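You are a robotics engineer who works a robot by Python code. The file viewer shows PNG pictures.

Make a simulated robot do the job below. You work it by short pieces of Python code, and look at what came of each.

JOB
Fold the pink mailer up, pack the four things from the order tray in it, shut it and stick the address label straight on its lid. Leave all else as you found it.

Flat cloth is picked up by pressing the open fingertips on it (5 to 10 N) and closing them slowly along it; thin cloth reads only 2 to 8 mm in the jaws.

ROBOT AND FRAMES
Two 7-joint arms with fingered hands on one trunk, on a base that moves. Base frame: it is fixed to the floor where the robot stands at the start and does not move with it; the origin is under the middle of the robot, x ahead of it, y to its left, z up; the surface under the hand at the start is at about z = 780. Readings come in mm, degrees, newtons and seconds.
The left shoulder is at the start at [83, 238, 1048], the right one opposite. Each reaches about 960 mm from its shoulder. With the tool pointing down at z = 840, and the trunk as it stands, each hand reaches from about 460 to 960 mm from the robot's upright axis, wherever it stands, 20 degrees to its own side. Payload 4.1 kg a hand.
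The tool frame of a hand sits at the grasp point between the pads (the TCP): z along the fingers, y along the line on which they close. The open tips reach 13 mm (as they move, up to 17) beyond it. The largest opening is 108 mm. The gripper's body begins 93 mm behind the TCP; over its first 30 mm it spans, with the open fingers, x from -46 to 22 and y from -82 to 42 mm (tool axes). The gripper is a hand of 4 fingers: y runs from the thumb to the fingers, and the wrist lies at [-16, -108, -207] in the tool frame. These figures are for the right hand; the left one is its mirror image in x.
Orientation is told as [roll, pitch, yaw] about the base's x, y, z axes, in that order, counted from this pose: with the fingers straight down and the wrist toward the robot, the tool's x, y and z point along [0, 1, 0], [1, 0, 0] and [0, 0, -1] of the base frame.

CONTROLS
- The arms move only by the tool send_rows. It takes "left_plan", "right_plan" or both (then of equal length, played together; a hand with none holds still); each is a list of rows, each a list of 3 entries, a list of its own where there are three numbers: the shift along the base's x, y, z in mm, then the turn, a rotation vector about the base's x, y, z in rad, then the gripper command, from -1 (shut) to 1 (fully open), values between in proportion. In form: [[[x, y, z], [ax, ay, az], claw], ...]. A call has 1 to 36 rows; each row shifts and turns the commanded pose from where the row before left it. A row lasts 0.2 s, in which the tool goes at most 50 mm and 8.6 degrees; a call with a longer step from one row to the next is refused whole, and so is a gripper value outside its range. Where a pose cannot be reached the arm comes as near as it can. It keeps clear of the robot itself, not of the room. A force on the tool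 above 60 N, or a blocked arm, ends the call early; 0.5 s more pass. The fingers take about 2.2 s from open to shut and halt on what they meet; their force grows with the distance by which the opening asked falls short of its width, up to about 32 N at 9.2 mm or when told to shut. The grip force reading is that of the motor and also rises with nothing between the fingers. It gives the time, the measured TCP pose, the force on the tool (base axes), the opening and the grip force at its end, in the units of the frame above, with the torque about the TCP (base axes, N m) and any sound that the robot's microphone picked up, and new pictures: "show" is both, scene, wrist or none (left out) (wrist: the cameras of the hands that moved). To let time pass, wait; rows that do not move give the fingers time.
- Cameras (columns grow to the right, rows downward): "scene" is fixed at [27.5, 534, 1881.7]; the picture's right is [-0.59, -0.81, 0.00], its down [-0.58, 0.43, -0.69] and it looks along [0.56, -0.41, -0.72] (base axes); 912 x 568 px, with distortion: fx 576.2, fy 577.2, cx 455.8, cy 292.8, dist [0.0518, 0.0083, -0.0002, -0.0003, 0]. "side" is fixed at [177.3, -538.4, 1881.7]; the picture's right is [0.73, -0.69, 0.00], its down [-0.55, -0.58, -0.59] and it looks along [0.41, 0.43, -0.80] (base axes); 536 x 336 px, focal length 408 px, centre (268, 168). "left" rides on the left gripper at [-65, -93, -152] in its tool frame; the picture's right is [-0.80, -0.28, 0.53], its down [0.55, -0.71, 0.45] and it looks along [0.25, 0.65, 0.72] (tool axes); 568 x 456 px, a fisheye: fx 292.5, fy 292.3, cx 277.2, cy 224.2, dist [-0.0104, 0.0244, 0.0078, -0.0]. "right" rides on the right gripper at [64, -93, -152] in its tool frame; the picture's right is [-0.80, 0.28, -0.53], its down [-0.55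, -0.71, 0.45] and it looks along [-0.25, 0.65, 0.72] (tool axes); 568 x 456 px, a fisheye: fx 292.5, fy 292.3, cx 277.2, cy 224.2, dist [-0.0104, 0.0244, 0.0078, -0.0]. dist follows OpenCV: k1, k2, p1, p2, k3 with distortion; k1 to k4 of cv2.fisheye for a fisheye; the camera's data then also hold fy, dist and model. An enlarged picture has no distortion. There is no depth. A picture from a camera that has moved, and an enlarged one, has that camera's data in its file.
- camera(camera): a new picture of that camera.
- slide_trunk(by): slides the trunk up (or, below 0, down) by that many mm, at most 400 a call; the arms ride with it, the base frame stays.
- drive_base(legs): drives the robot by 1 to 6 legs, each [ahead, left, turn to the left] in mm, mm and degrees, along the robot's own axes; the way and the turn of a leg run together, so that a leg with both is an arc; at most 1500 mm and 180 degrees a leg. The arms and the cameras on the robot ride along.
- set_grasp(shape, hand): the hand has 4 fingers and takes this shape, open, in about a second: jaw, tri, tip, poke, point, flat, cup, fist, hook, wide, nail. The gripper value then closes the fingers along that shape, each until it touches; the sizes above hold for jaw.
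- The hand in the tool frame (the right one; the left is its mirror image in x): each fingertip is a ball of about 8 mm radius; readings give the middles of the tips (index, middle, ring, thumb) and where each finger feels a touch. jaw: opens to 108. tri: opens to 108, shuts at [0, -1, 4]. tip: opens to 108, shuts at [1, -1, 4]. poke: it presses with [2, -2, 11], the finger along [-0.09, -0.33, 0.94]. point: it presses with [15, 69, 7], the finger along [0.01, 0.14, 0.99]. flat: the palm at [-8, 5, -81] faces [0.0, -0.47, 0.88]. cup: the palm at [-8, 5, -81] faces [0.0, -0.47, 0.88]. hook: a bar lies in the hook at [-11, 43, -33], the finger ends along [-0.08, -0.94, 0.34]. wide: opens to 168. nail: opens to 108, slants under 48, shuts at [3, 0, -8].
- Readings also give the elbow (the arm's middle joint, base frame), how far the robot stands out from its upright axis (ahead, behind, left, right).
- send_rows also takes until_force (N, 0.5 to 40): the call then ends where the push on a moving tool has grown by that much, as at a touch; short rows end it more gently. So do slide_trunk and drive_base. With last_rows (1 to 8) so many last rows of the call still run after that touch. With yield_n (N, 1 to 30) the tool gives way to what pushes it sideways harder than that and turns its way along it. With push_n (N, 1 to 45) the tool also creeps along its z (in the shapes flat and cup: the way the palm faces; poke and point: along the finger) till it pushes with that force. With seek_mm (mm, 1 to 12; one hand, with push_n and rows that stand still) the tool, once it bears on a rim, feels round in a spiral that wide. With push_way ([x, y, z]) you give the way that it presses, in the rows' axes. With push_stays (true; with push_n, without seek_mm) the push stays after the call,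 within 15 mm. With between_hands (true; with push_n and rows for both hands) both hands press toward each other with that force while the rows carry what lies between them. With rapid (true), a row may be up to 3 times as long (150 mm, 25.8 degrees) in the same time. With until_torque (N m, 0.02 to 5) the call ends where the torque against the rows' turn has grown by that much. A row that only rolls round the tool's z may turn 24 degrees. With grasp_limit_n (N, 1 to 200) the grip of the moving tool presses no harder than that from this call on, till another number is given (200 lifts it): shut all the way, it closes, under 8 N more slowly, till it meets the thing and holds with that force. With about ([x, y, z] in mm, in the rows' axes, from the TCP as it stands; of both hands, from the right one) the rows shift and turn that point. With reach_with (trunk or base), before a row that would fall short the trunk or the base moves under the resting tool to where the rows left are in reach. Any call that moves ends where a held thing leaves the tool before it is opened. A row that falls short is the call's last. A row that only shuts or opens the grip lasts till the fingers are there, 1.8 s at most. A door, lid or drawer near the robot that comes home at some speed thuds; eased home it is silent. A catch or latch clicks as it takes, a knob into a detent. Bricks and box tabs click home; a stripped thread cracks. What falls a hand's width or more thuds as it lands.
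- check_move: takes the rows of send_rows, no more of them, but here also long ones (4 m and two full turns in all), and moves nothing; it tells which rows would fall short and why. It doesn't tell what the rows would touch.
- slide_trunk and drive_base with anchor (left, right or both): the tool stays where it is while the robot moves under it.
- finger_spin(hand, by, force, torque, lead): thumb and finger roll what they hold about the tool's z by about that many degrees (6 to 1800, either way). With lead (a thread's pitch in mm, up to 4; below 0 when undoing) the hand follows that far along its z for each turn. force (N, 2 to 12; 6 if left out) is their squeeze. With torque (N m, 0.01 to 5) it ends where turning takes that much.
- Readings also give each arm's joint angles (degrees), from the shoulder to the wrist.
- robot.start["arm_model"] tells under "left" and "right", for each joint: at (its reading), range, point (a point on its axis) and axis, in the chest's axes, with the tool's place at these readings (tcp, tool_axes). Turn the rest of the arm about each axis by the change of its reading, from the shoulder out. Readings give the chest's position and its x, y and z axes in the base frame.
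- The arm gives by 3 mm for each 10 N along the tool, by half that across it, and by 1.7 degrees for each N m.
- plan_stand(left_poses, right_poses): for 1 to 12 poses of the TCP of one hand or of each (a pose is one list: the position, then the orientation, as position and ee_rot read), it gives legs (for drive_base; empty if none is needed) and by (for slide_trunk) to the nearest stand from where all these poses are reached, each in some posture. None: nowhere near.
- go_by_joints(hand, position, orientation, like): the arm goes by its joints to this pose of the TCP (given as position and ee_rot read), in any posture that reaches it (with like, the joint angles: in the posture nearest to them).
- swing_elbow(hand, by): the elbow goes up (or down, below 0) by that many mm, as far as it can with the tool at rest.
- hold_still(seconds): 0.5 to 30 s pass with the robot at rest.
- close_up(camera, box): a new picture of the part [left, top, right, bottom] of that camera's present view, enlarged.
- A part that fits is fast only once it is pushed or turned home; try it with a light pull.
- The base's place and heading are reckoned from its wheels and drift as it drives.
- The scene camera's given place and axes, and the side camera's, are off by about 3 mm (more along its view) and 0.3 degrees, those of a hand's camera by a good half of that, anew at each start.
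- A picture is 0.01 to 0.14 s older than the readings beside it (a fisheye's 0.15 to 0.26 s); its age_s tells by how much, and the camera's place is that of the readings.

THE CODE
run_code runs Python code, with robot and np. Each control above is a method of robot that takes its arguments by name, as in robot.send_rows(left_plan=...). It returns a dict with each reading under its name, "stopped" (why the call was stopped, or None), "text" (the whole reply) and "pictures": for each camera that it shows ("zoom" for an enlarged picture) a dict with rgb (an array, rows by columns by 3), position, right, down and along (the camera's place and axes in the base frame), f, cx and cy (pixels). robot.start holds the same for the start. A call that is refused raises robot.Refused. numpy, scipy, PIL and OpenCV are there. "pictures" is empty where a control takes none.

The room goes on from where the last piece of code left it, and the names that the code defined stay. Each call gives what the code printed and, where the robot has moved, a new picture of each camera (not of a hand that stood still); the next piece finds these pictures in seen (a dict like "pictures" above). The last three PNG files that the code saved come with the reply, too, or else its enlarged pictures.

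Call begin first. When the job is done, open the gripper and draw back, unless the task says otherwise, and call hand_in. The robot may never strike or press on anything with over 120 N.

Request:
begin()

```text
The code runs in /workdir/runs/start0.
time: 0.0
left_position: [511.3, 391.1, 1042.1]
left_ee_rot: [-0.1, 0.0, 0.0]
left_contact_force: [0.6, -0.1, 0.5]
left_wrist_torque: [0.02, 0.0, 0.01]
left_gripper_width: 107.6
left_grip_force: 0.0
left_shape: jaw
left_fingertips: [[-8.6, 61.7, 4.2], [9.7, 62.6, 4.2], [28.1, 62.3, -0.7], [7.4, -61.5, 2.5]]
left_joint angles: [37.5, 82.3, 2.6, 132.2, 82.7, -98.8, 51.7]
left_elbow: [204.0, 601.1, 1049.4]
right_position: [558.3, -59.9, 1074.0]
right_ee_rot: [-0.1, 0.1, 0.0]
right_contact_force: [-0.7, 0.7, -0.2]
right_wrist_torque: [-0.03, -0.01, 0.02]
right_gripper_width: 107.7
right_grip_force: 0.1
right_shape: jaw
right_fingertips: [[9.5, 61.0, 4.1], [-9.8, 61.6, 3.2], [-28.0, 62.0, -0.2], [-6.8, -61.2, 2.0]]
right_joint angles: [99.6, 51.6, -54.5, 103.2, -102.9, 100.1, -109.9]
right_elbow: [413.2, -398.4, 1193.5]
trunk travel left (down, up): [-550.0, 390.0]
robot x, y, heading: [-1.7, 0.4, 0.1]
stands out: [641.0, 289.0, 682.0, 468.0]
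chest position: [3.3, 0.9, 1042.9]
chest axes: [[1.0, 0.0, -0.0036], [0.0, 1.0, -0.0012], [0.0036, 0.0012, 1.0]]
at 0 s; pictures: scene, right, left, side
```

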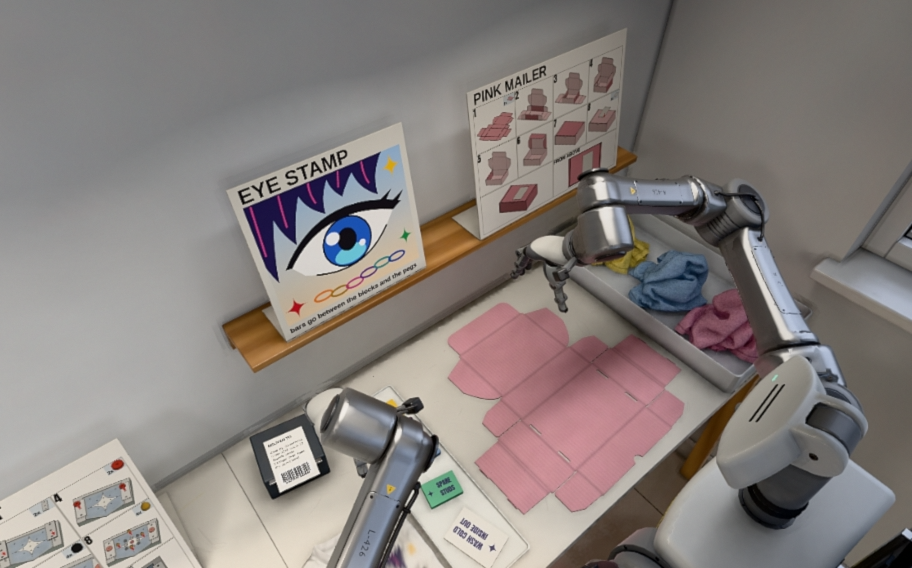

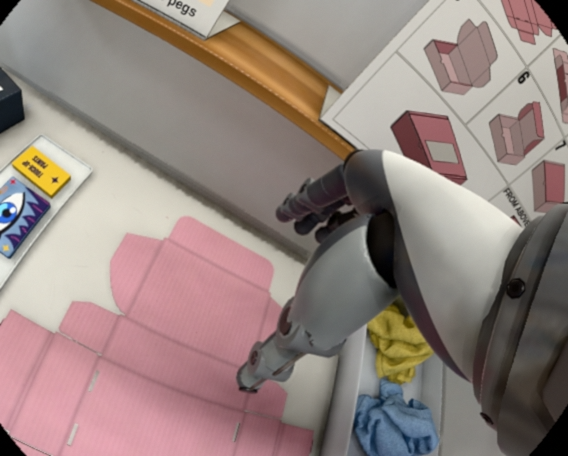

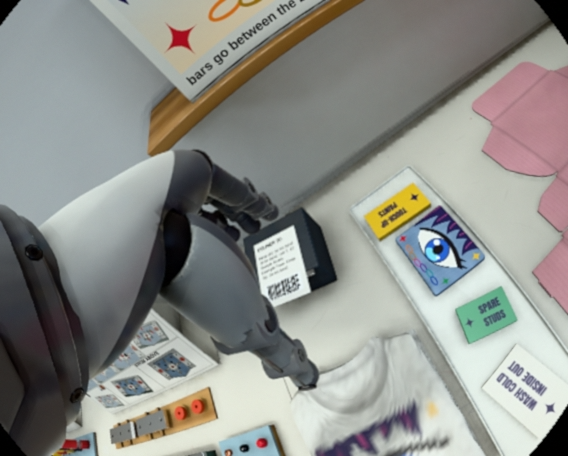

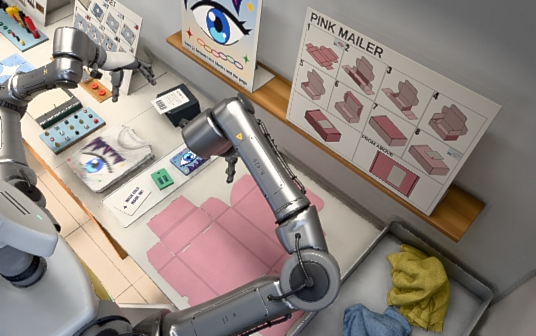

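```python
import os
from PIL import Image
print(robot.start.keys())
for k,v in robot.start['pictures'].items():
    print(k,{a:(b if a!='rgb' else b.shape) for a,b in v.items()})
r=robot.close_up(camera='side',box=[280,0,510,220])
print(r['text'])
r=robot.close_up(camera='scene',box=[455,20,645,245])
r=robot.close_up(camera='scene',box=[430,290,700,520])
print(robot.start['arm_model'])
```

```text
dict_keys(['stopped', 'text', 'time', 'left_position', 'left_ee_rot', 'left_contact_force', 'left_wrist_torque', 'left_gripper_width', 'left_grip_force', 'left_shape', 'left_fingertips', 'left_joint angles', 'left_elbow', 'right_position', 'right_ee_rot', 'right_contact_force', 'right_wrist_torque', 'right_gripper_width', 'right_grip_force', 'right_shape', 'right_fingertips', 'right_joint angles', 'right_elbow', 'trunk travel left (down, up)', 'robot x, y, heading', 'stands out', 'chest position', 'chest axes', 'pictures', 'arm_model'])
scene {'position': array([  27.5,  534. , 1881.7]), 'right': array([-0.5904, -0.8071,  0.    ]), 'down': array([-0.5844,  0.4275, -0.6897]), 'along': array([ 0.5567, -0.4072, -0.7241]), 'f': 576.2, 'cx': 455.8, 'cy': 292.8, 'fy': 577.2, 'dist': array([ 0.0518,  0.0083, -0.0002, -0.0003,  0.    ]), 'model': 'radial', 'age_s': 0.072, 'rgb': (568, 912, 3)}
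right {'position': array([ 466.5,    4. , 1226.8]), 'right': array([ 0.2827, -0.7973,  0.5333]), 'down': array([-0.7075, -0.5487, -0.4453]), 'along': array([ 0.6477, -0.2515, -0.7193]), 'f': 292.5, 'cx': 277.2, 'cy': 224.2, 'fy': 292.3, 'dist': array([-0.0104,  0.0244,  0.0078, -0.    ]), 'model': 'fisheye', 'age_s': 0.214, 'rgb': (456, 568, 3)}
left {'position': array([ 418.7,  327.2, 1195.1]), 'right': array([-0.2841, -0.7987, -0.5305]), 'down': array([-0.7078,  0.548 , -0.4458]), 'along': array([ 0.6467,  0.2488, -0.7209]), 'f': 292.5, 'cx': 277.2, 'cy': 224.2, 'fy': 292.3, 'dist': array([-0.0104,  0.0244,  0.0078, -0.    ]), 'model': 'fisheye', 'age_s': 0.222, 'rgb': (456, 568, 3)}
side {'position': array([ 177.3, -538.4, 1881.7]), 'right': array([ 0.7257, -0.688 ,  0.    ]), 'down': array([-0.5534, -0.5837, -0.5942]), 'along': array([ 0.4088,  0.4312, -0.8043]), 'f': 408.1, 'cx': 268.0, 'cy': 168.0, 'age_s': 0.112, 'rgb': (336, 536, 3)}
1.53 times; it has an f, cx and cy of its own
{'left': {'at': [37.48, 82.26, 2.58, 132.19, 82.69, -98.82, 51.67], 'range': [[-66.0, 170.0], [-23.0, 147.0], [-147.0, 147.0], [2.0, 144.0], [-164.0, 164.0], [-115.0, 115.0], [-172.0, 172.0]], 'point': [[66.2, 164.4, 0.7], [79.4, 236.6, 5.2], [108.9, 347.5, -0.5], [201.8, 600.8, 5.8], [265.8, 537.8, 69.8], [395.1, 404.1, 211.4], [428.4, 404.1, 167.7]], 'axis': [[0.0011, -0.955, -0.2967], [0.7914, -0.1805, 0.584], [-0.2566, -0.9652, 0.0494], [0.5898, -0.1969, -0.7832], [-0.3949, 0.7756, -0.4924], [-0.6236, -0.6199, -0.4763], [-0.6061, -0.0014, 0.7954]], 'slides': [False, False, False, False, False, False, False], 'tcp': [504.4, 388.2, 5.0], 'tool_axes': [[-0.0006, 1.0, 0.0013], [1.0, 0.0006, 0.0054], [0.0054, 0.0013, -1.0]]}, 'right': {'at': [99.56, 51.57, -54.47, 103.25, -102.89, 100.11,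 -109.88], 'range': [[-66.0, 170.0], [-23.0, 147.0], [-147.0, 147.0], [2.0, 144.0], [-164.0, 164.0], [-115.0, 115.0], [-172.0, 172.0]], 'point': [[66.2, -166.9, 0.3], [87.6, -233.1, 24.6], [180.9, -290.4, 59.0], [409.9, -398.0, 152.9], [454.3, -309.6, 201.5], [441.4, -79.6, 241.6], [474.8, -79.6, 197.9]], 'axis': [[-0.0011, -0.9557, 0.2943], [0.1695, -0.2903, -0.9418], [0.8127, -0.4994, 0.3002], [-0.4619, -0.2382, 0.8544], [0.1595, 0.9253, 0.3441], [-0.7475, 0.3409, -0.5701], [0.6068, 0.0013, -0.7948]], 'slides': [False, False, False, False, False, False, False], 'tcp': [550.9, -63.1, 35.4], 'tool_axes': [[-0.0001, 1.0, 0.0015], [1.0, 0.0001, 0.0063], [0.0063, 0.0015, -1.0]]}}
at 0 s; pictures: 002_zoom.png, 003_zoom.png, 004_zoom.png
```

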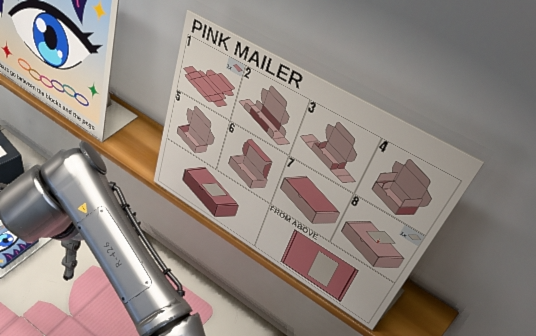

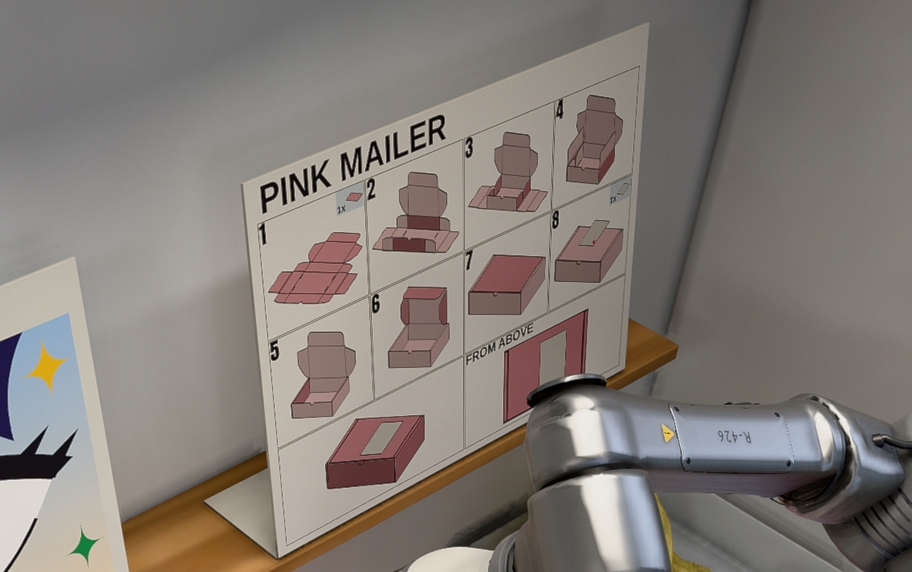

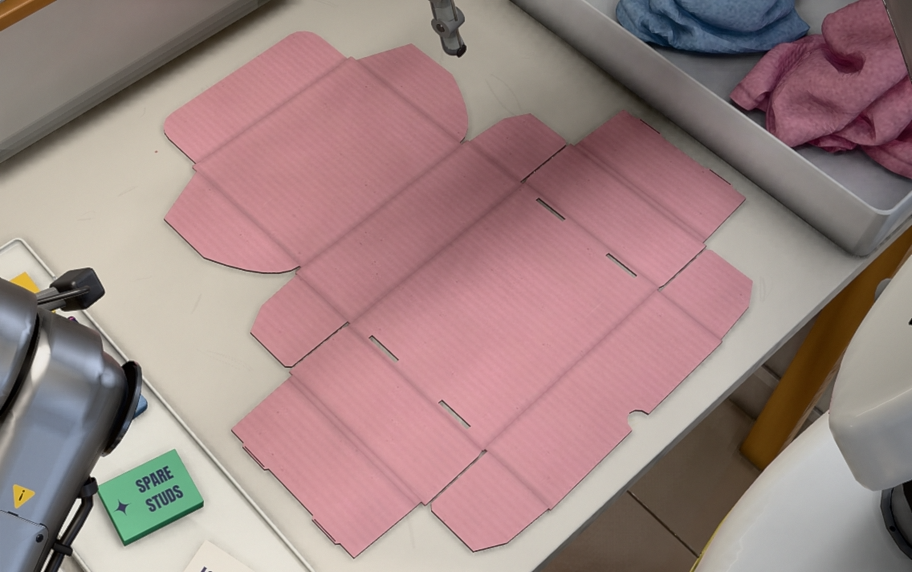

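```python
import cv2, json, time
from scipy.spatial.transform import Rotation as Rot
np.set_printoptions(precision=1,suppress=True,linewidth=160)
def ray(p,u,v):
    K=np.array([[p['f'],0,p['cx']],[0,p.get('fy',p['f']),p['cy']],[0,0,1.]])
    pts=np.array([[[u,v]]],float)
    m=p.get('model')
    if m=='fisheye': x=cv2.fisheye.undistortPoints(pts,K,np.array(p['dist'],float))[0,0]
    elif m=='radial': x=cv2.undistortPoints(pts,K,np.array(p['dist'],float))[0,0]
    else: x=np.array([(u-p['cx'])/p['f'],(v-p['cy'])/p.get('fy',p['f'])])
    d=x[0]*np.array(p['right'])+x[1]*np.array(p['down'])+np.array(p['along'])
    return d/np.linalg.norm(d)
def onz(p,u,v,z=781):
    d=ray(p,u,v); o=np.array(p['position']); return o+d*(z-o[2])/d[2]
def proj(p,P):
    P=np.atleast_2d(np.array(P,float))-np.array(p['position'])
    R=np.array([p['right'],p['down'],p['along']]); c=P@R.T
    K=np.array([[p['f'],0,p['cx']],[0,p.get('fy',p['f']),p['cy']],[0,0,1.]])
    m=p.get('model')
    if m=='fisheye':
        r=np.hypot(c[:,0],c[:,1]); th=np.arctan2(r,c[:,2]); k=p['dist']
        td=th*(1+k[0]*th**2+k[1]*th**4+k[2]*th**6+k[3]*th**8)
        s=td/np.maximum(r,1e-9)
        return np.stack([K[0,0]*c[:,0]*s+K[0,2],K[1,1]*c[:,1]*s+K[1,2]],1)
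    x=c[:,0]/c[:,2]; y=c[:,1]/c[:,2]
    if m=='radial':
        k1,k2,p1,p2,k3=p['dist']; r2=x*x+y*y; f=1+k1*r2+k2*r2**2+k3*r2**3
        x,y=x*f+2*p1*x*y+p2*(r2+2*x*x), y*f+p1*(r2+2*y*y)+2*p2*x*y
    return np.stack([K[0,0]*x+K[0,2],K[1,1]*y+K[1,2]],1)
def tri(obs):
    A=np.zeros((3,3));b=np.zeros(3)
    for p,u,v in obs:
        d=ray(p,u,v);M=np.eye(3)-np.outer(d,d);A+=M;b+=M@np.array(p['position'])
    X=np.linalg.solve(A,b)
    return X,[float(np.linalg.norm(np.cross(X-np.array(p['position']),ray(p,u,v)))) for p,u,v in obs]
def zoom(cam,box):
    return robot.close_up(camera=cam,box=[int(b) for b in box])['pictures']['zoom']
def save(img,name):
    Image.fromarray(np.asarray(img).astype(np.uint8)).save(name)
def ortho(p,x0,x1,y0,y1,z=781,s=2.0,grid=50):
    # top view: up = +x, left = +y
    xs=x1-np.arange(int((x1-x0)*s))/s; ys=y1-np.arange(int((y1-y0)*s))/s
    X,Y=np.meshgrid(xs,ys,indexing='ij')
    uv=proj(p,np.stack([X.ravel(),Y.ravel(),np.full(X.size,z)],1)).astype(np.float32)
    im=cv2.remap(np.ascontiguousarray(p['rgb']),uv[:,0].reshape(X.shape),uv[:,1].reshape(X.shape),cv2.INTER_CUBIC)
    if grid:
        for x in range(int(np.ceil(x0/grid))*grid,int(x1),grid):
            r=int(round((x1-x)*s)); cv2.line(im,(0,r),(12,r),(0,0,255),1); cv2.putText(im,str(x),(14,r+4),0,0.4,(0,0,255),1)
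            for y in range(int(np.ceil(y0/grid))*grid,int(y1),grid):
                c=int(round((y1-y)*s)); cv2.drawMarker(im,(c,r),(0,0,255),cv2.MARKER_CROSS,5,1)
        for y in range(int(np.ceil(y0/grid))*grid,int(y1),grid):
            c=int(round((y1-y)*s)); cv2.putText(im,str(y),(c-12,12),0,0.4,(0,0,255),1)
    return im
z1=zoom('scene',[470,70,555,150]); z2=zoom('scene',[545,45,625,135]); z3=zoom('scene',[472,125,625,230])
```

```text
at 0 s; pictures: 005_zoom.png, 006_zoom.png, 007_zoom.png
```

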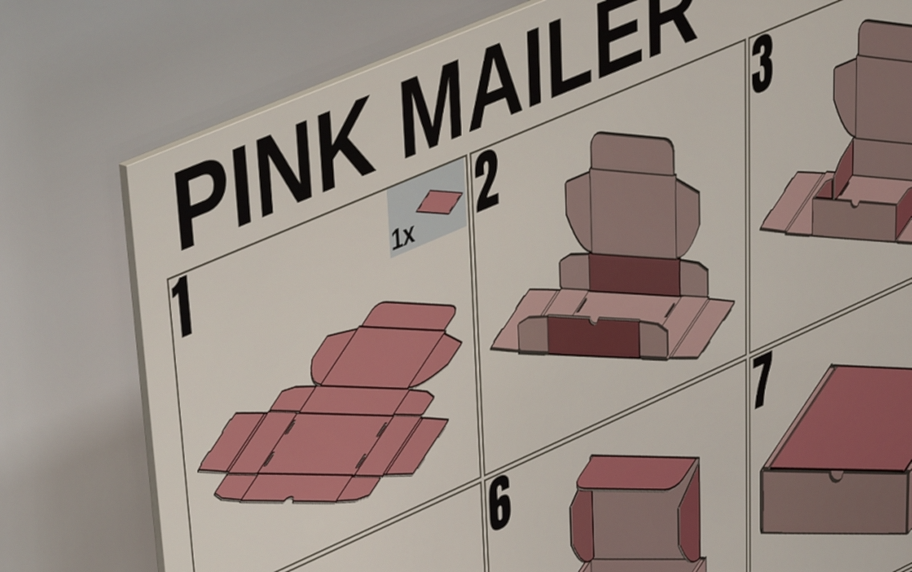

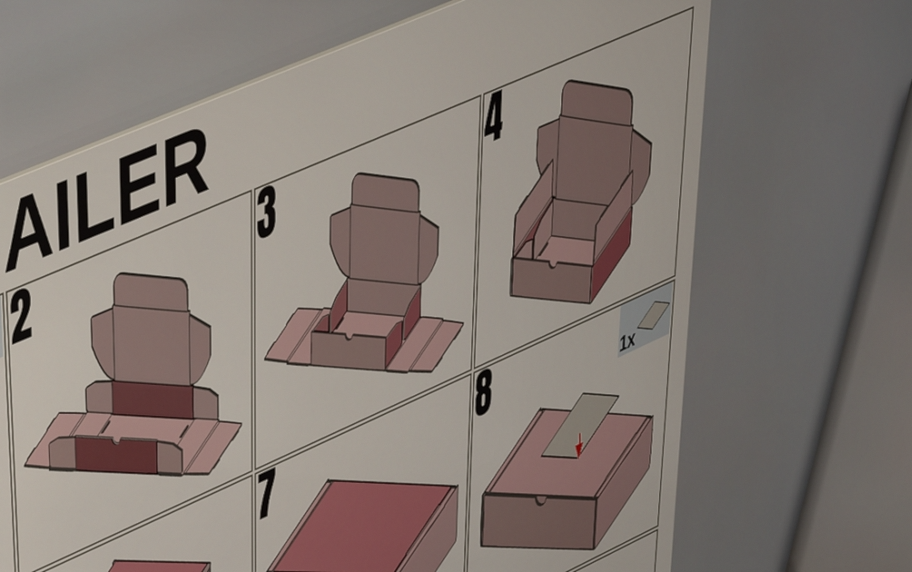

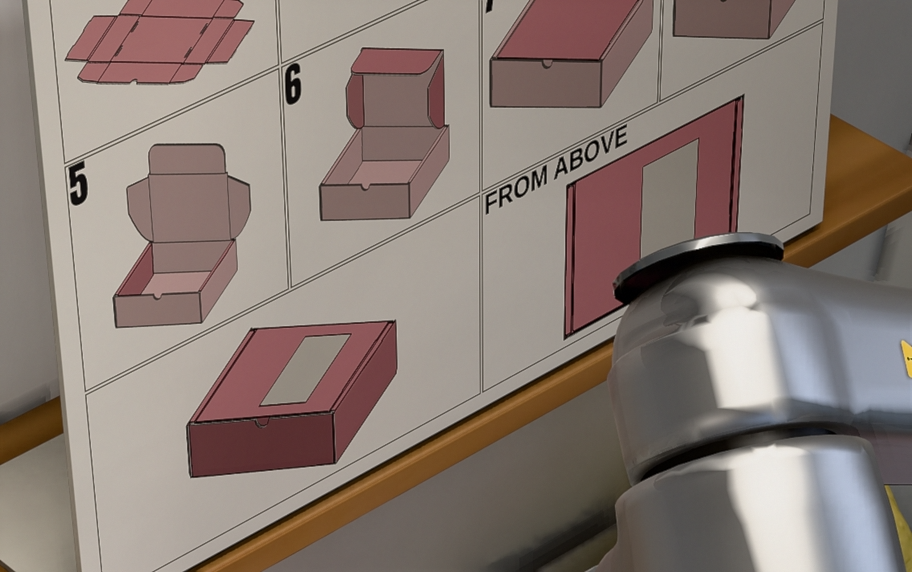

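```python
zs=zoom('scene',[420,280,710,530])
save(ortho(zs,280,790,-330,220,z=782,s=2),'a.png')
zl=zoom('left',[340,150,568,456])
save(ortho(zl,280,790,150,450,z=785,s=2),'b.png')
zl2=zoom('left',[225,190,355,320])
save(zl2['rgb'],'c.png')
```

```text
at 0 s; pictures: a.png, b.png, c.png
```

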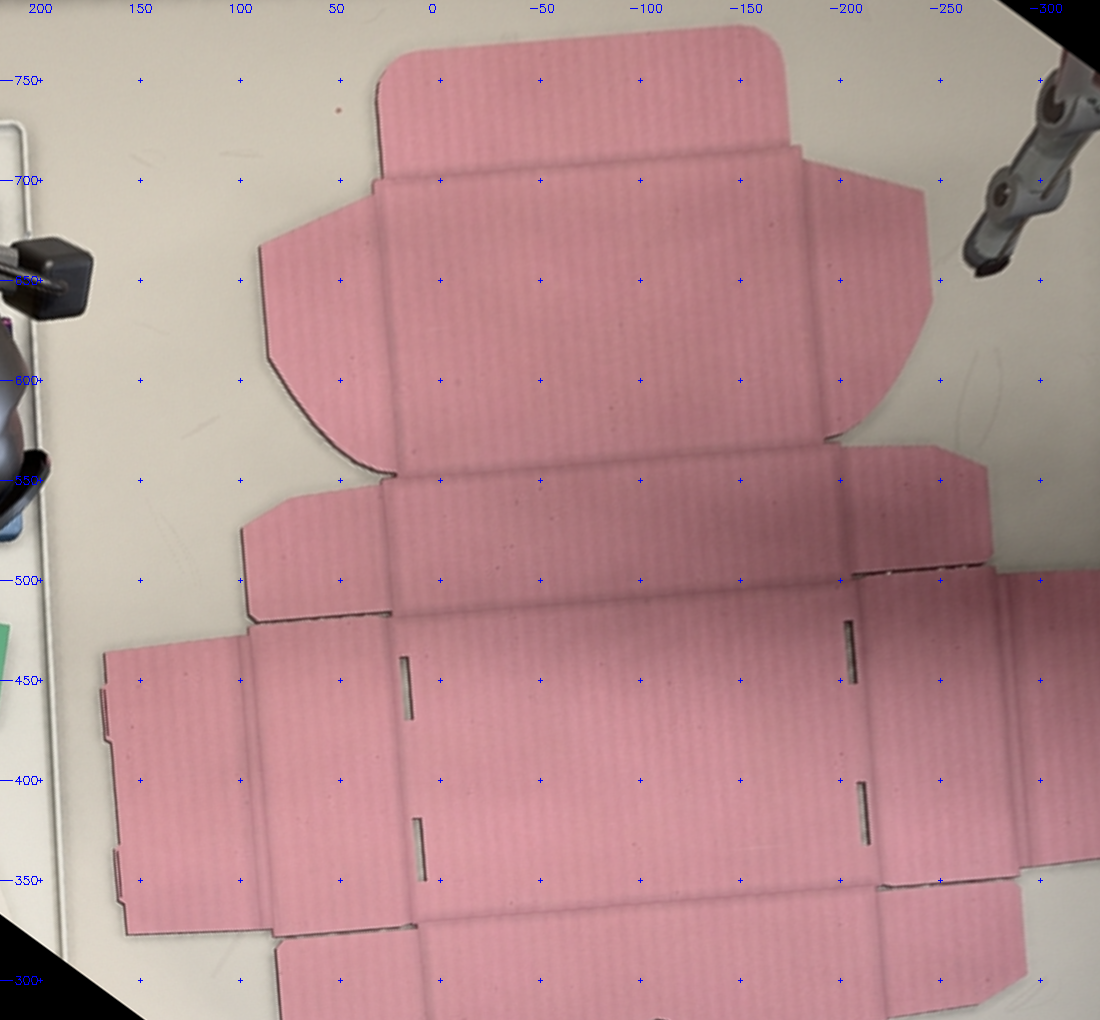

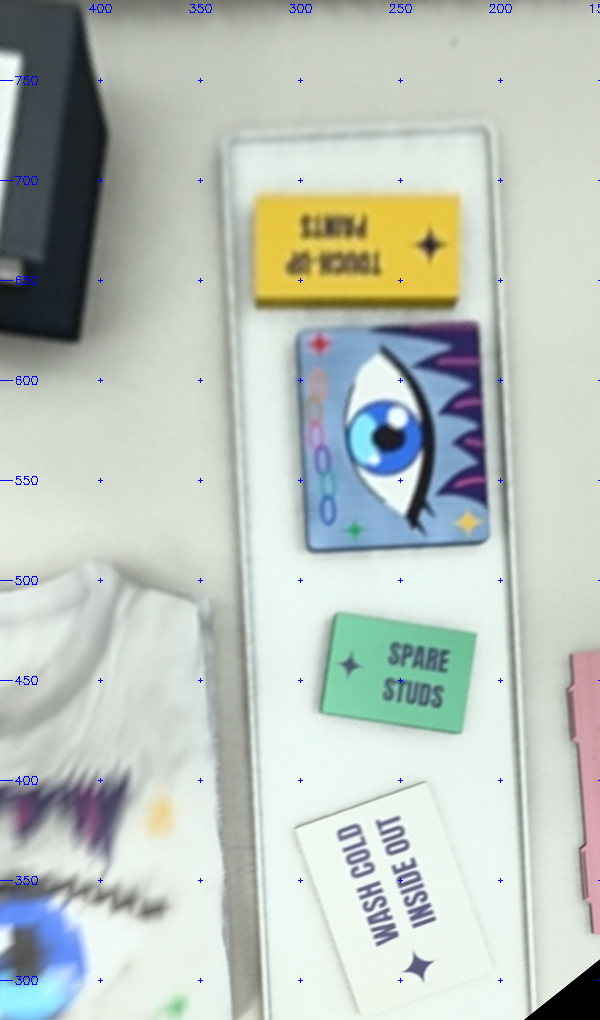

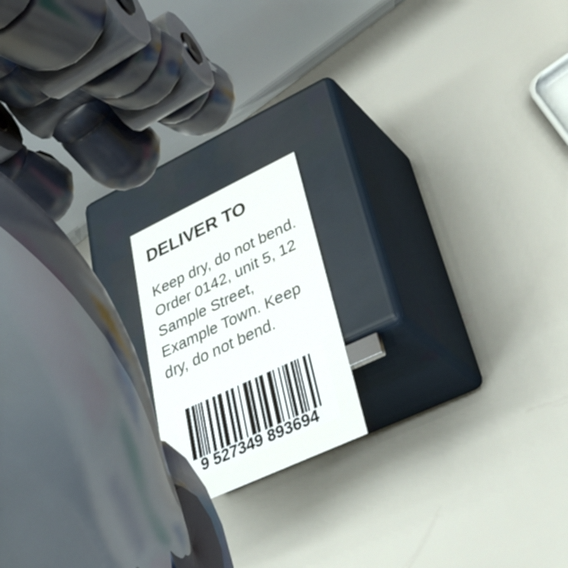

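```python
sc=robot.camera(camera='scene')['pictures']['scene']
sd=robot.camera(camera='side')['pictures']['side']
save(ortho(sc,150,900,-650,650,z=781,s=0.9),'a.png')
z1=zoom('scene',[465,420,625,520]); save(z1['rgb'],'b.png')
z2=zoom('side',[130,180,290,320]); save(z2['rgb'],'c.png')
```

```text
at 0 s; pictures: a.png, b.png, c.png
```

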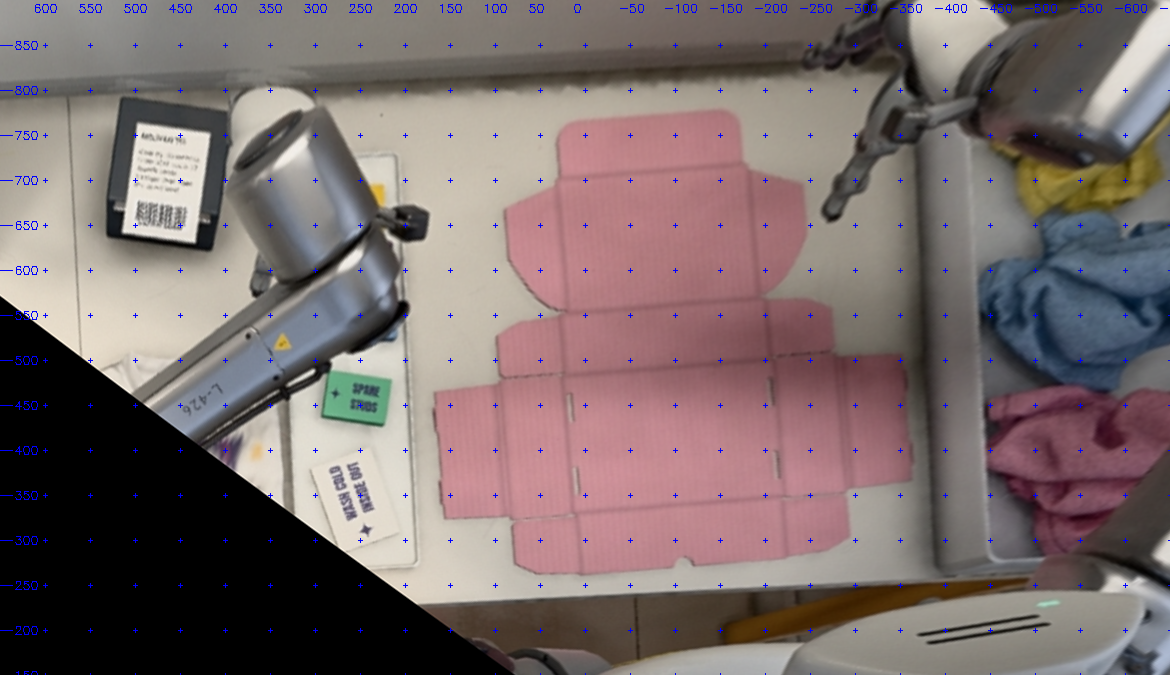

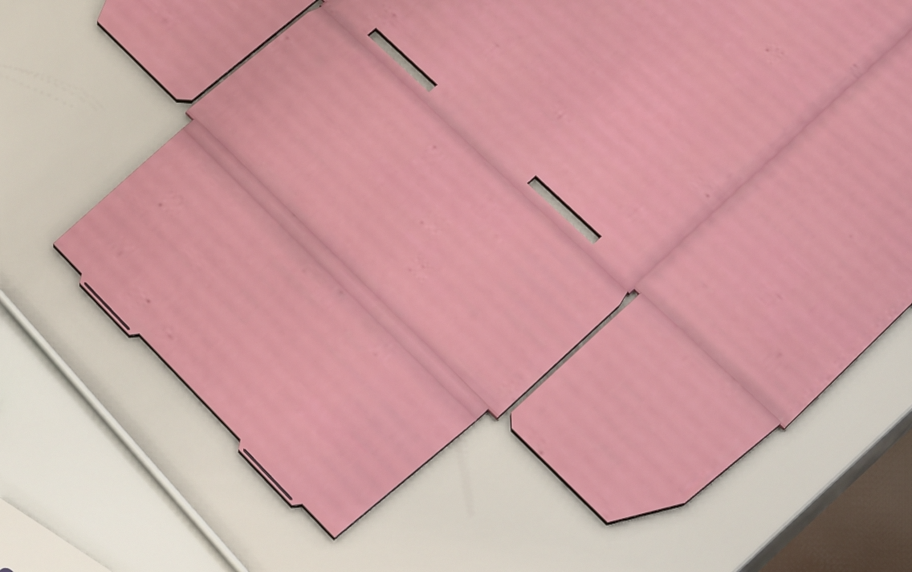

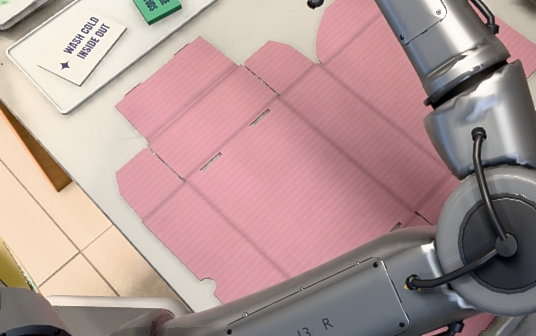

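```python
def gridim(p,k=2,step=50,box=None):
    im=np.ascontiguousarray(p['rgb']); 
    if box is None: box=[0,0,im.shape[1],im.shape[0]]
    l,t,r,b=box
    im=cv2.resize(im[t:b,l:r],None,fx=k,fy=k,interpolation=cv2.INTER_CUBIC)
    for u in range(int(np.ceil(l/step))*step,r,step):
        cv2.putText(im,str(u),(int((u-l+.5)*k)-12,12),0,0.4,(0,0,255),1)
        for v in range(int(np.ceil(t/step))*step,b,step):
            cv2.drawMarker(im,(int((u-l+.5)*k),int((v-t+.5)*k)),(0,0,255),cv2.MARKER_CROSS,7,1)
    for v in range(int(np.ceil(t/step))*step,b,step):
        cv2.putText(im,str(v),(2,int((v-t+.5)*k)+4),0,0.4,(0,0,255),1)
    return im
save(gridim(sc,1.6),'a.png'); save(gridim(sd,2.6),'b.png')
```

```text
at 0 s; pictures: a.png, b.png
```

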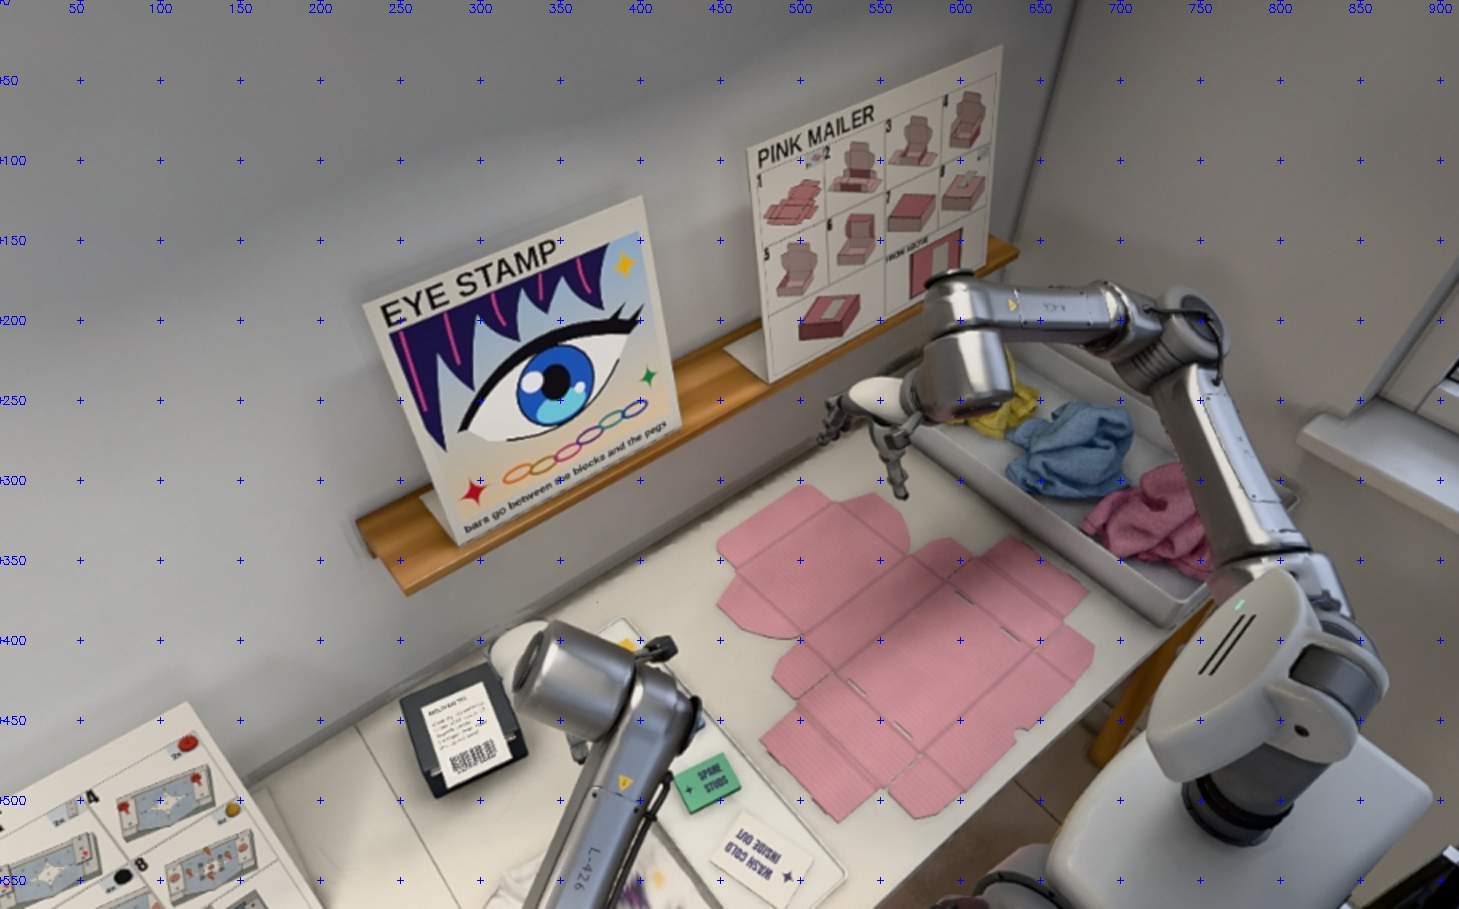

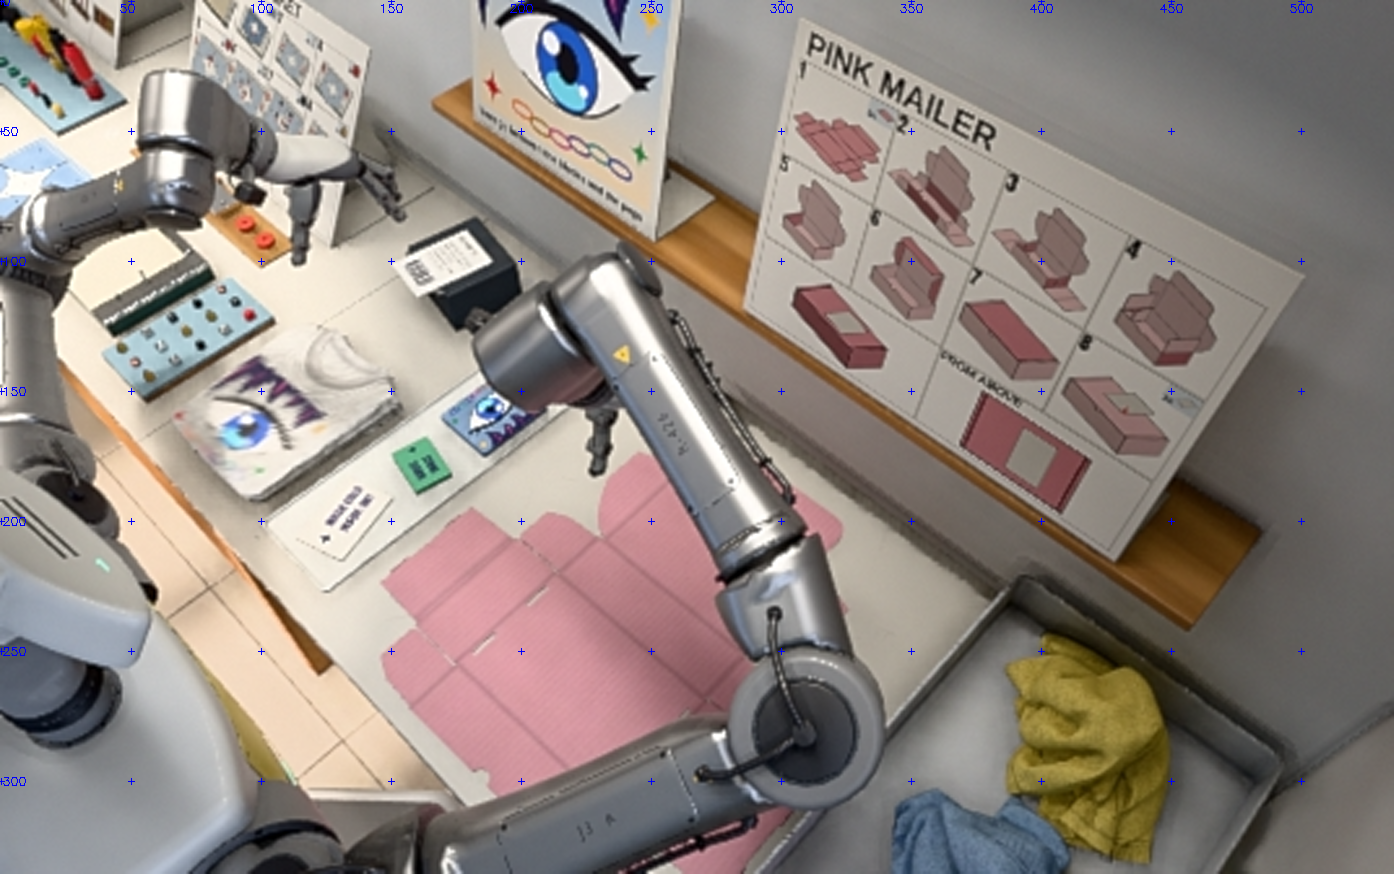

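```python
def T2(a,b): 
    X,e=tri([(sc,a[0]/1.6-.5,a[1]/1.6-.5),(sd,b[0]/2.6-.5,b[1]/2.6-.5)]); return X,np.round(e,1)
for n,a,b in [('shelf L front top',(405,589),(432,101)),('shelf R front',(1018,253),(1191,624)),('card BL',(769,382),(744,308)),('card TL',(746,149),(800,18)),('card TR',(1002,45),(1305,277)),
 ('eye BR',(681,428),(655,239)),('printer FR top?',(519,737),(456,330)),('label FL',(444,790),(392,263)),('label FR',(512,755),(421,297)),('label BR',(482,681),(494,261)),('label BL',(421,710),(464,229)),
 ('blank Linner front',(836,821),(381,582)),('blank Linner back',(760,741),(472,507)),('tray FR',(846,875),(327,590))]:
    print(n,*T2(a,b))
# bin
for n,a in [('bin front-left bottom',(1172,628)),('table edge',(880,905)),('table edge',(1150,640))]:
    print(n,onz(sc,a[0]/1.6-.5,a[1]/1.6-.5,780))
print([m for m in dir(robot) if not m.startswith('_')])
```

```text
shelf L front top [ 690.4  466.7 1098. ] [0.4 0.4]
shelf R front [ 744.  -530.2 1088.6] [0.1 0.1]
card BL [ 719.3  -34.5 1103.4] [1.1 1.1]
card TL [ 770.9  -31.1 1397.8] [0.3 0.3]
card TR [ 795.1 -452.4 1395.1] [0.5 0.5]
eye BR [ 720.7  102.  1100.8] [1. 1.]
printer FR top? [628.2 414.3 795.8] [12.7 12.7]
label FL [601.9 520.2 852.4] [0.8 0.8]
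label FR [593.7 438.7 852.9] [0.8 0.8]
label BR [704.3 424.3 855. ] [0.5 0.5]
label BL [710.2 501.3 858.1] [0.1 0.1]
blank Linner front [325.2 156.2 780.6] [2.5 2.5]
blank Linner back [463.  167.5 779.9] [0.4 0.4]
tray FR [272.1 188.6 783.1] [1.2 1.2]
bin front-left bottom [ 260.9 -404.5  780. ]
table edge [227.3 178.1 780. ]
table edge [ 266.3 -363.2  780. ]
['Refused', 'start']
at 0 s; pictures: none, as the robot has not moved
```

```python
R0=np.array([[0,1,0],[1,0,0],[0,0,-1.]]).T
def RM(rpy): return Rot.from_euler('xyz',rpy,degrees=True).as_matrix()@R0
def RPY(R): return Rot.from_matrix(R@R0.T).as_euler('xyz',degrees=True)
S=dict(robot.start)
def upd(r):
    global S
    if 'left_position' in r: S=dict(r)
    return r
def P(h): return np.array(S[h+'_position'],float)
def Rm(h): return RM(S[h+'_ee_rot'])
def tips(h): return np.array(S[h+'_fingertips'])@Rm(h).T+P(h)
for poses in ([[280,-100,800,0,0,0],[500,-100,800,0,0,0]],[[280,-100,800,0,0,90],[500,-100,800,0,0,90],[420,-360,790,0,0,90]],[[280,-100,800,0,0,45],[680,-100,800,0,0,45],[420,-360,790,0,0,45]]):
    r=robot.plan_stand(right_poses=poses); print(r['text'])
    r=robot.plan_stand(left_poses=[[p[0],-200-p[1],p[2],0,0,-p[5]] for p in poses]); print(r['text'])
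print(r.keys())
```

```text
legs: []
by: 200.0
legs: [[-75.0, 0.0, 0.0]]
by: 0.0
legs: []
by: 100.0
legs: []
by: 0.0
legs: []
by: 200.0
legs: []
by: 0.0
dict_keys(['stopped', 'text', 'legs', 'by', 'pictures'])
at 0 s; pictures: scene, side
```

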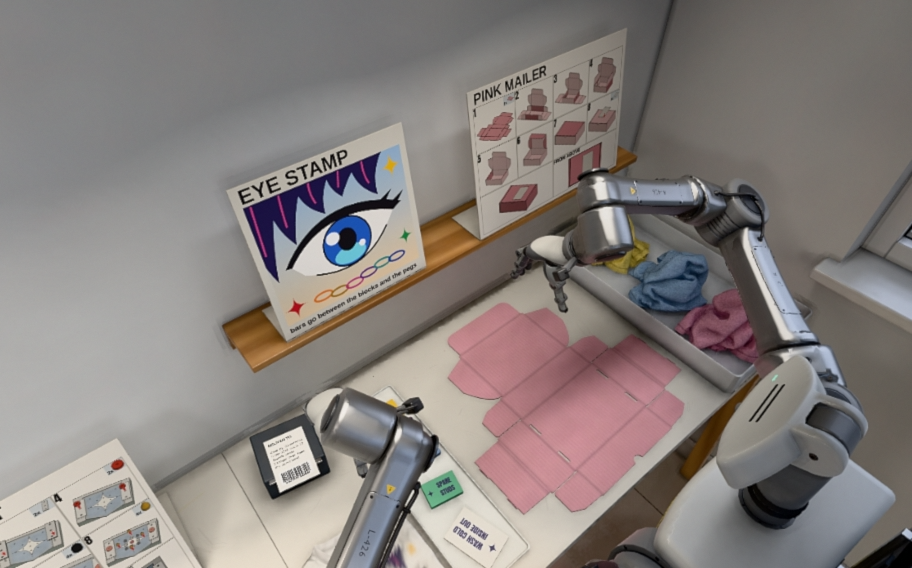

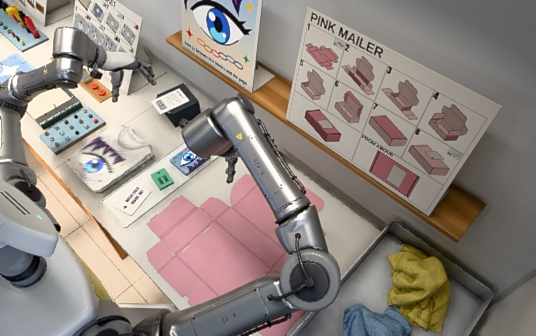

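```python
G={'left':1.0,'right':1.0}
def mkrows(p0,R0_,g0,wps,step=30,astep=6):
    rows=[];p=np.array(p0,float);R=R0_;g=g0
    for w in wps:
        p1=np.array(w[0],float) if w[0] is not None else p
        R1=R if (len(w)<2 or w[1] is None) else (np.array(w[1]) if np.ndim(w[1])==2 else RM(w[1]))
        g1=g if (len(w)<3 or w[2] is None) else w[2]
        rv=Rot.from_matrix(R1@R.T).as_rotvec()
        n=w[3] if len(w)>3 else max(1,int(np.ceil(np.linalg.norm(p1-p)/step)),int(np.ceil(np.degrees(np.linalg.norm(rv))/astep)))
        for i in range(n): rows.append([list(map(float,(p1-p)/n)),list(map(float,rv/n)),float(g+(g1-g)*(i+1)/n)])
        p,R,g=p1,R1,g1
    return rows
def st(h=None):
    for k in ([h] if h else ['left','right']):
        print(k[0].upper(),'p',P(k),'r',np.array(S[k+'_ee_rot']),'F',np.array(S[k+'_contact_force']),'w',S[k+'_gripper_width'],'gf',S[k+'_grip_force'],'j',np.round(S[k+'_joint angles']).astype(int),'el',np.round(S[k+'_elbow']).astype(int))
def extra(r):
    known=('time','left_','right_','trunk travel','robot x','stands out','chest ')
    o=[l for l in r['text'].split('\n') if (not l.startswith(known)) or 'touch' in l]
    if o: print('   >>',' | '.join(o))
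def send(L=None,R=None,quiet=False,**kw):
    n=len(L if L is not None else R); out=None
    for i in range(0,n,36):
        a={}
        if L is not None: a['left_plan']=L[i:i+36]
        if R is not None: a['right_plan']=R[i:i+36]
        out=upd(robot.send_rows(**a,**kw))
        if L is not None: G['left']=a['left_plan'][-1][2]
        if R is not None: G['right']=a['right_plan'][-1][2]
        if not quiet or out['stopped']: extra(out)
        if out['stopped']: break
    if not quiet:
        if L is not None: st('left')
        if R is not None: st('right')
    return out
def mv(h,wps,step=30,astep=6,**kw):
    rows=mkrows(P(h),Rm(h),G[h],wps,step,astep)
    return send(**{h[0].upper():rows},**kw)
def chk(h,wps):
    rows=mkrows(P(h),Rm(h),G[h],wps,100,20)
    r=robot.check_move(**{h+'_plan':rows}); print(r['text']); return r
def grip(h,g,n=1,**kw):
    return send(**{h[0].upper():[[[0,0,0],[0,0,0],float(g)]]*n},**kw)
def shape(h,s):
    r=upd(robot.set_grasp(shape=s,hand=h)); G[h]=1.0; extra(r); return r
def handzoom(h,cam='scene',half=55,c=None):
    p=sc if cam=='scene' else sd
    u,v=proj(p,P(h) if c is None else c)[0]
    return zoom(cam,[u-half*1.5,v-half,u+half*1.5,v+half])
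ims=[]
shape('right','nail'); print(S['text'])
for g in (1,0,-0.3,-0.6,-1):
    grip('right',g,n=2,quiet=True); print(g,S['right_gripper_width'],S['right_fingertips'],S['right_grip_force'])
    if g in (0,-0.6,-1): ims.append(handzoom('right',half=45)['rgb'])
for i,im in enumerate(ims): save(im,'abc'[i]+'.png')
```

```text
time: 0.9
left_position: [511.3, 391.2, 1041.6]
left_ee_rot: [-0.1, 0.1, 0.0]
left_contact_force: [-0.3, 0.4, -0.2]
left_wrist_torque: [-0.01, 0.02, 0.02]
left_gripper_width: 107.6
left_grip_force: 0.1
left_shape: jaw
left_fingertips: [[-8.6, 61.7, 4.2], [9.7, 62.6, 4.2], [28.1, 62.3, -0.7], [7.4, -61.5, 2.5]]
left_joint angles: [37.4, 82.3, 2.6, 132.2, 82.7, -98.8, 51.7]
left_elbow: [206.3, 603.1, 1047.9]
right_position: [558.3, -60.4, 1074.3]
right_ee_rot: [-0.1, 0.1, 0.0]
right_contact_force: [0.5, -0.3, -0.2]
right_wrist_torque: [-0.04, -0.01, 0.01]
right_gripper_width: 100.3
right_grip_force: 0.1
right_shape: nail
right_fingertips: [[1.1, 61.7, 2.5], [-9.3, -3.7, -44.4], [-26.5, -6.9, -56.5], [-6.8, -61.2, 2.0]]
right_joint angles: [99.6, 51.6, -54.5, 103.2, -102.8, 100.2, -110.0]
right_elbow: [413.2, -398.4, 1193.5]
trunk travel left (down, up): [-550.0, 390.0]
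robot x, y, heading: [-1.7, 0.4, 0.1]
stands out: [629.0, 289.0, 682.0, 468.0]
chest position: [3.2, 0.9, 1042.9]
chest axes: [[1.0, 0.0, -0.0036], [0.0, 1.0, -0.0013], [0.0036, 0.0013, 1.0]]
1 100.2 [[1.1, 61.7, 2.5], [-10.0, -4.2, -50.1], [-27.2, -7.9, -59.6], [-6.8, -61.2, 2.0]] 0.1
0 53.9 [[-0.3, 33.7, -3.3], [-10.9, -3.8, -51.3], [-27.2, -7.9, -59.6], [-1.9, -35.3, -6.4]] 0.0
-0.3 38.6 [[0.1, 25.8, -7.5], [-8.4, -4.0, -50.3], [-27.2, -7.9, -59.6], [-0.9, -27.2, -8.5]] 0.0
-0.6 21.3 [[2.4, 18.6, -8.4], [-8.9, -4.0, -50.7], [-26.9, -7.9, -58.8], [-0.2, -19.2, -9.2]] 0.1
-1 0.0 [[3.8, 4.8, -7.8], [-9.6, -4.1, -56.2], [-27.2, -7.4, -63.5], [2.4, -3.3, -10.3]] 32.2
at 9 s; pictures: scene, right, side, a.png, b.png, c.png
```

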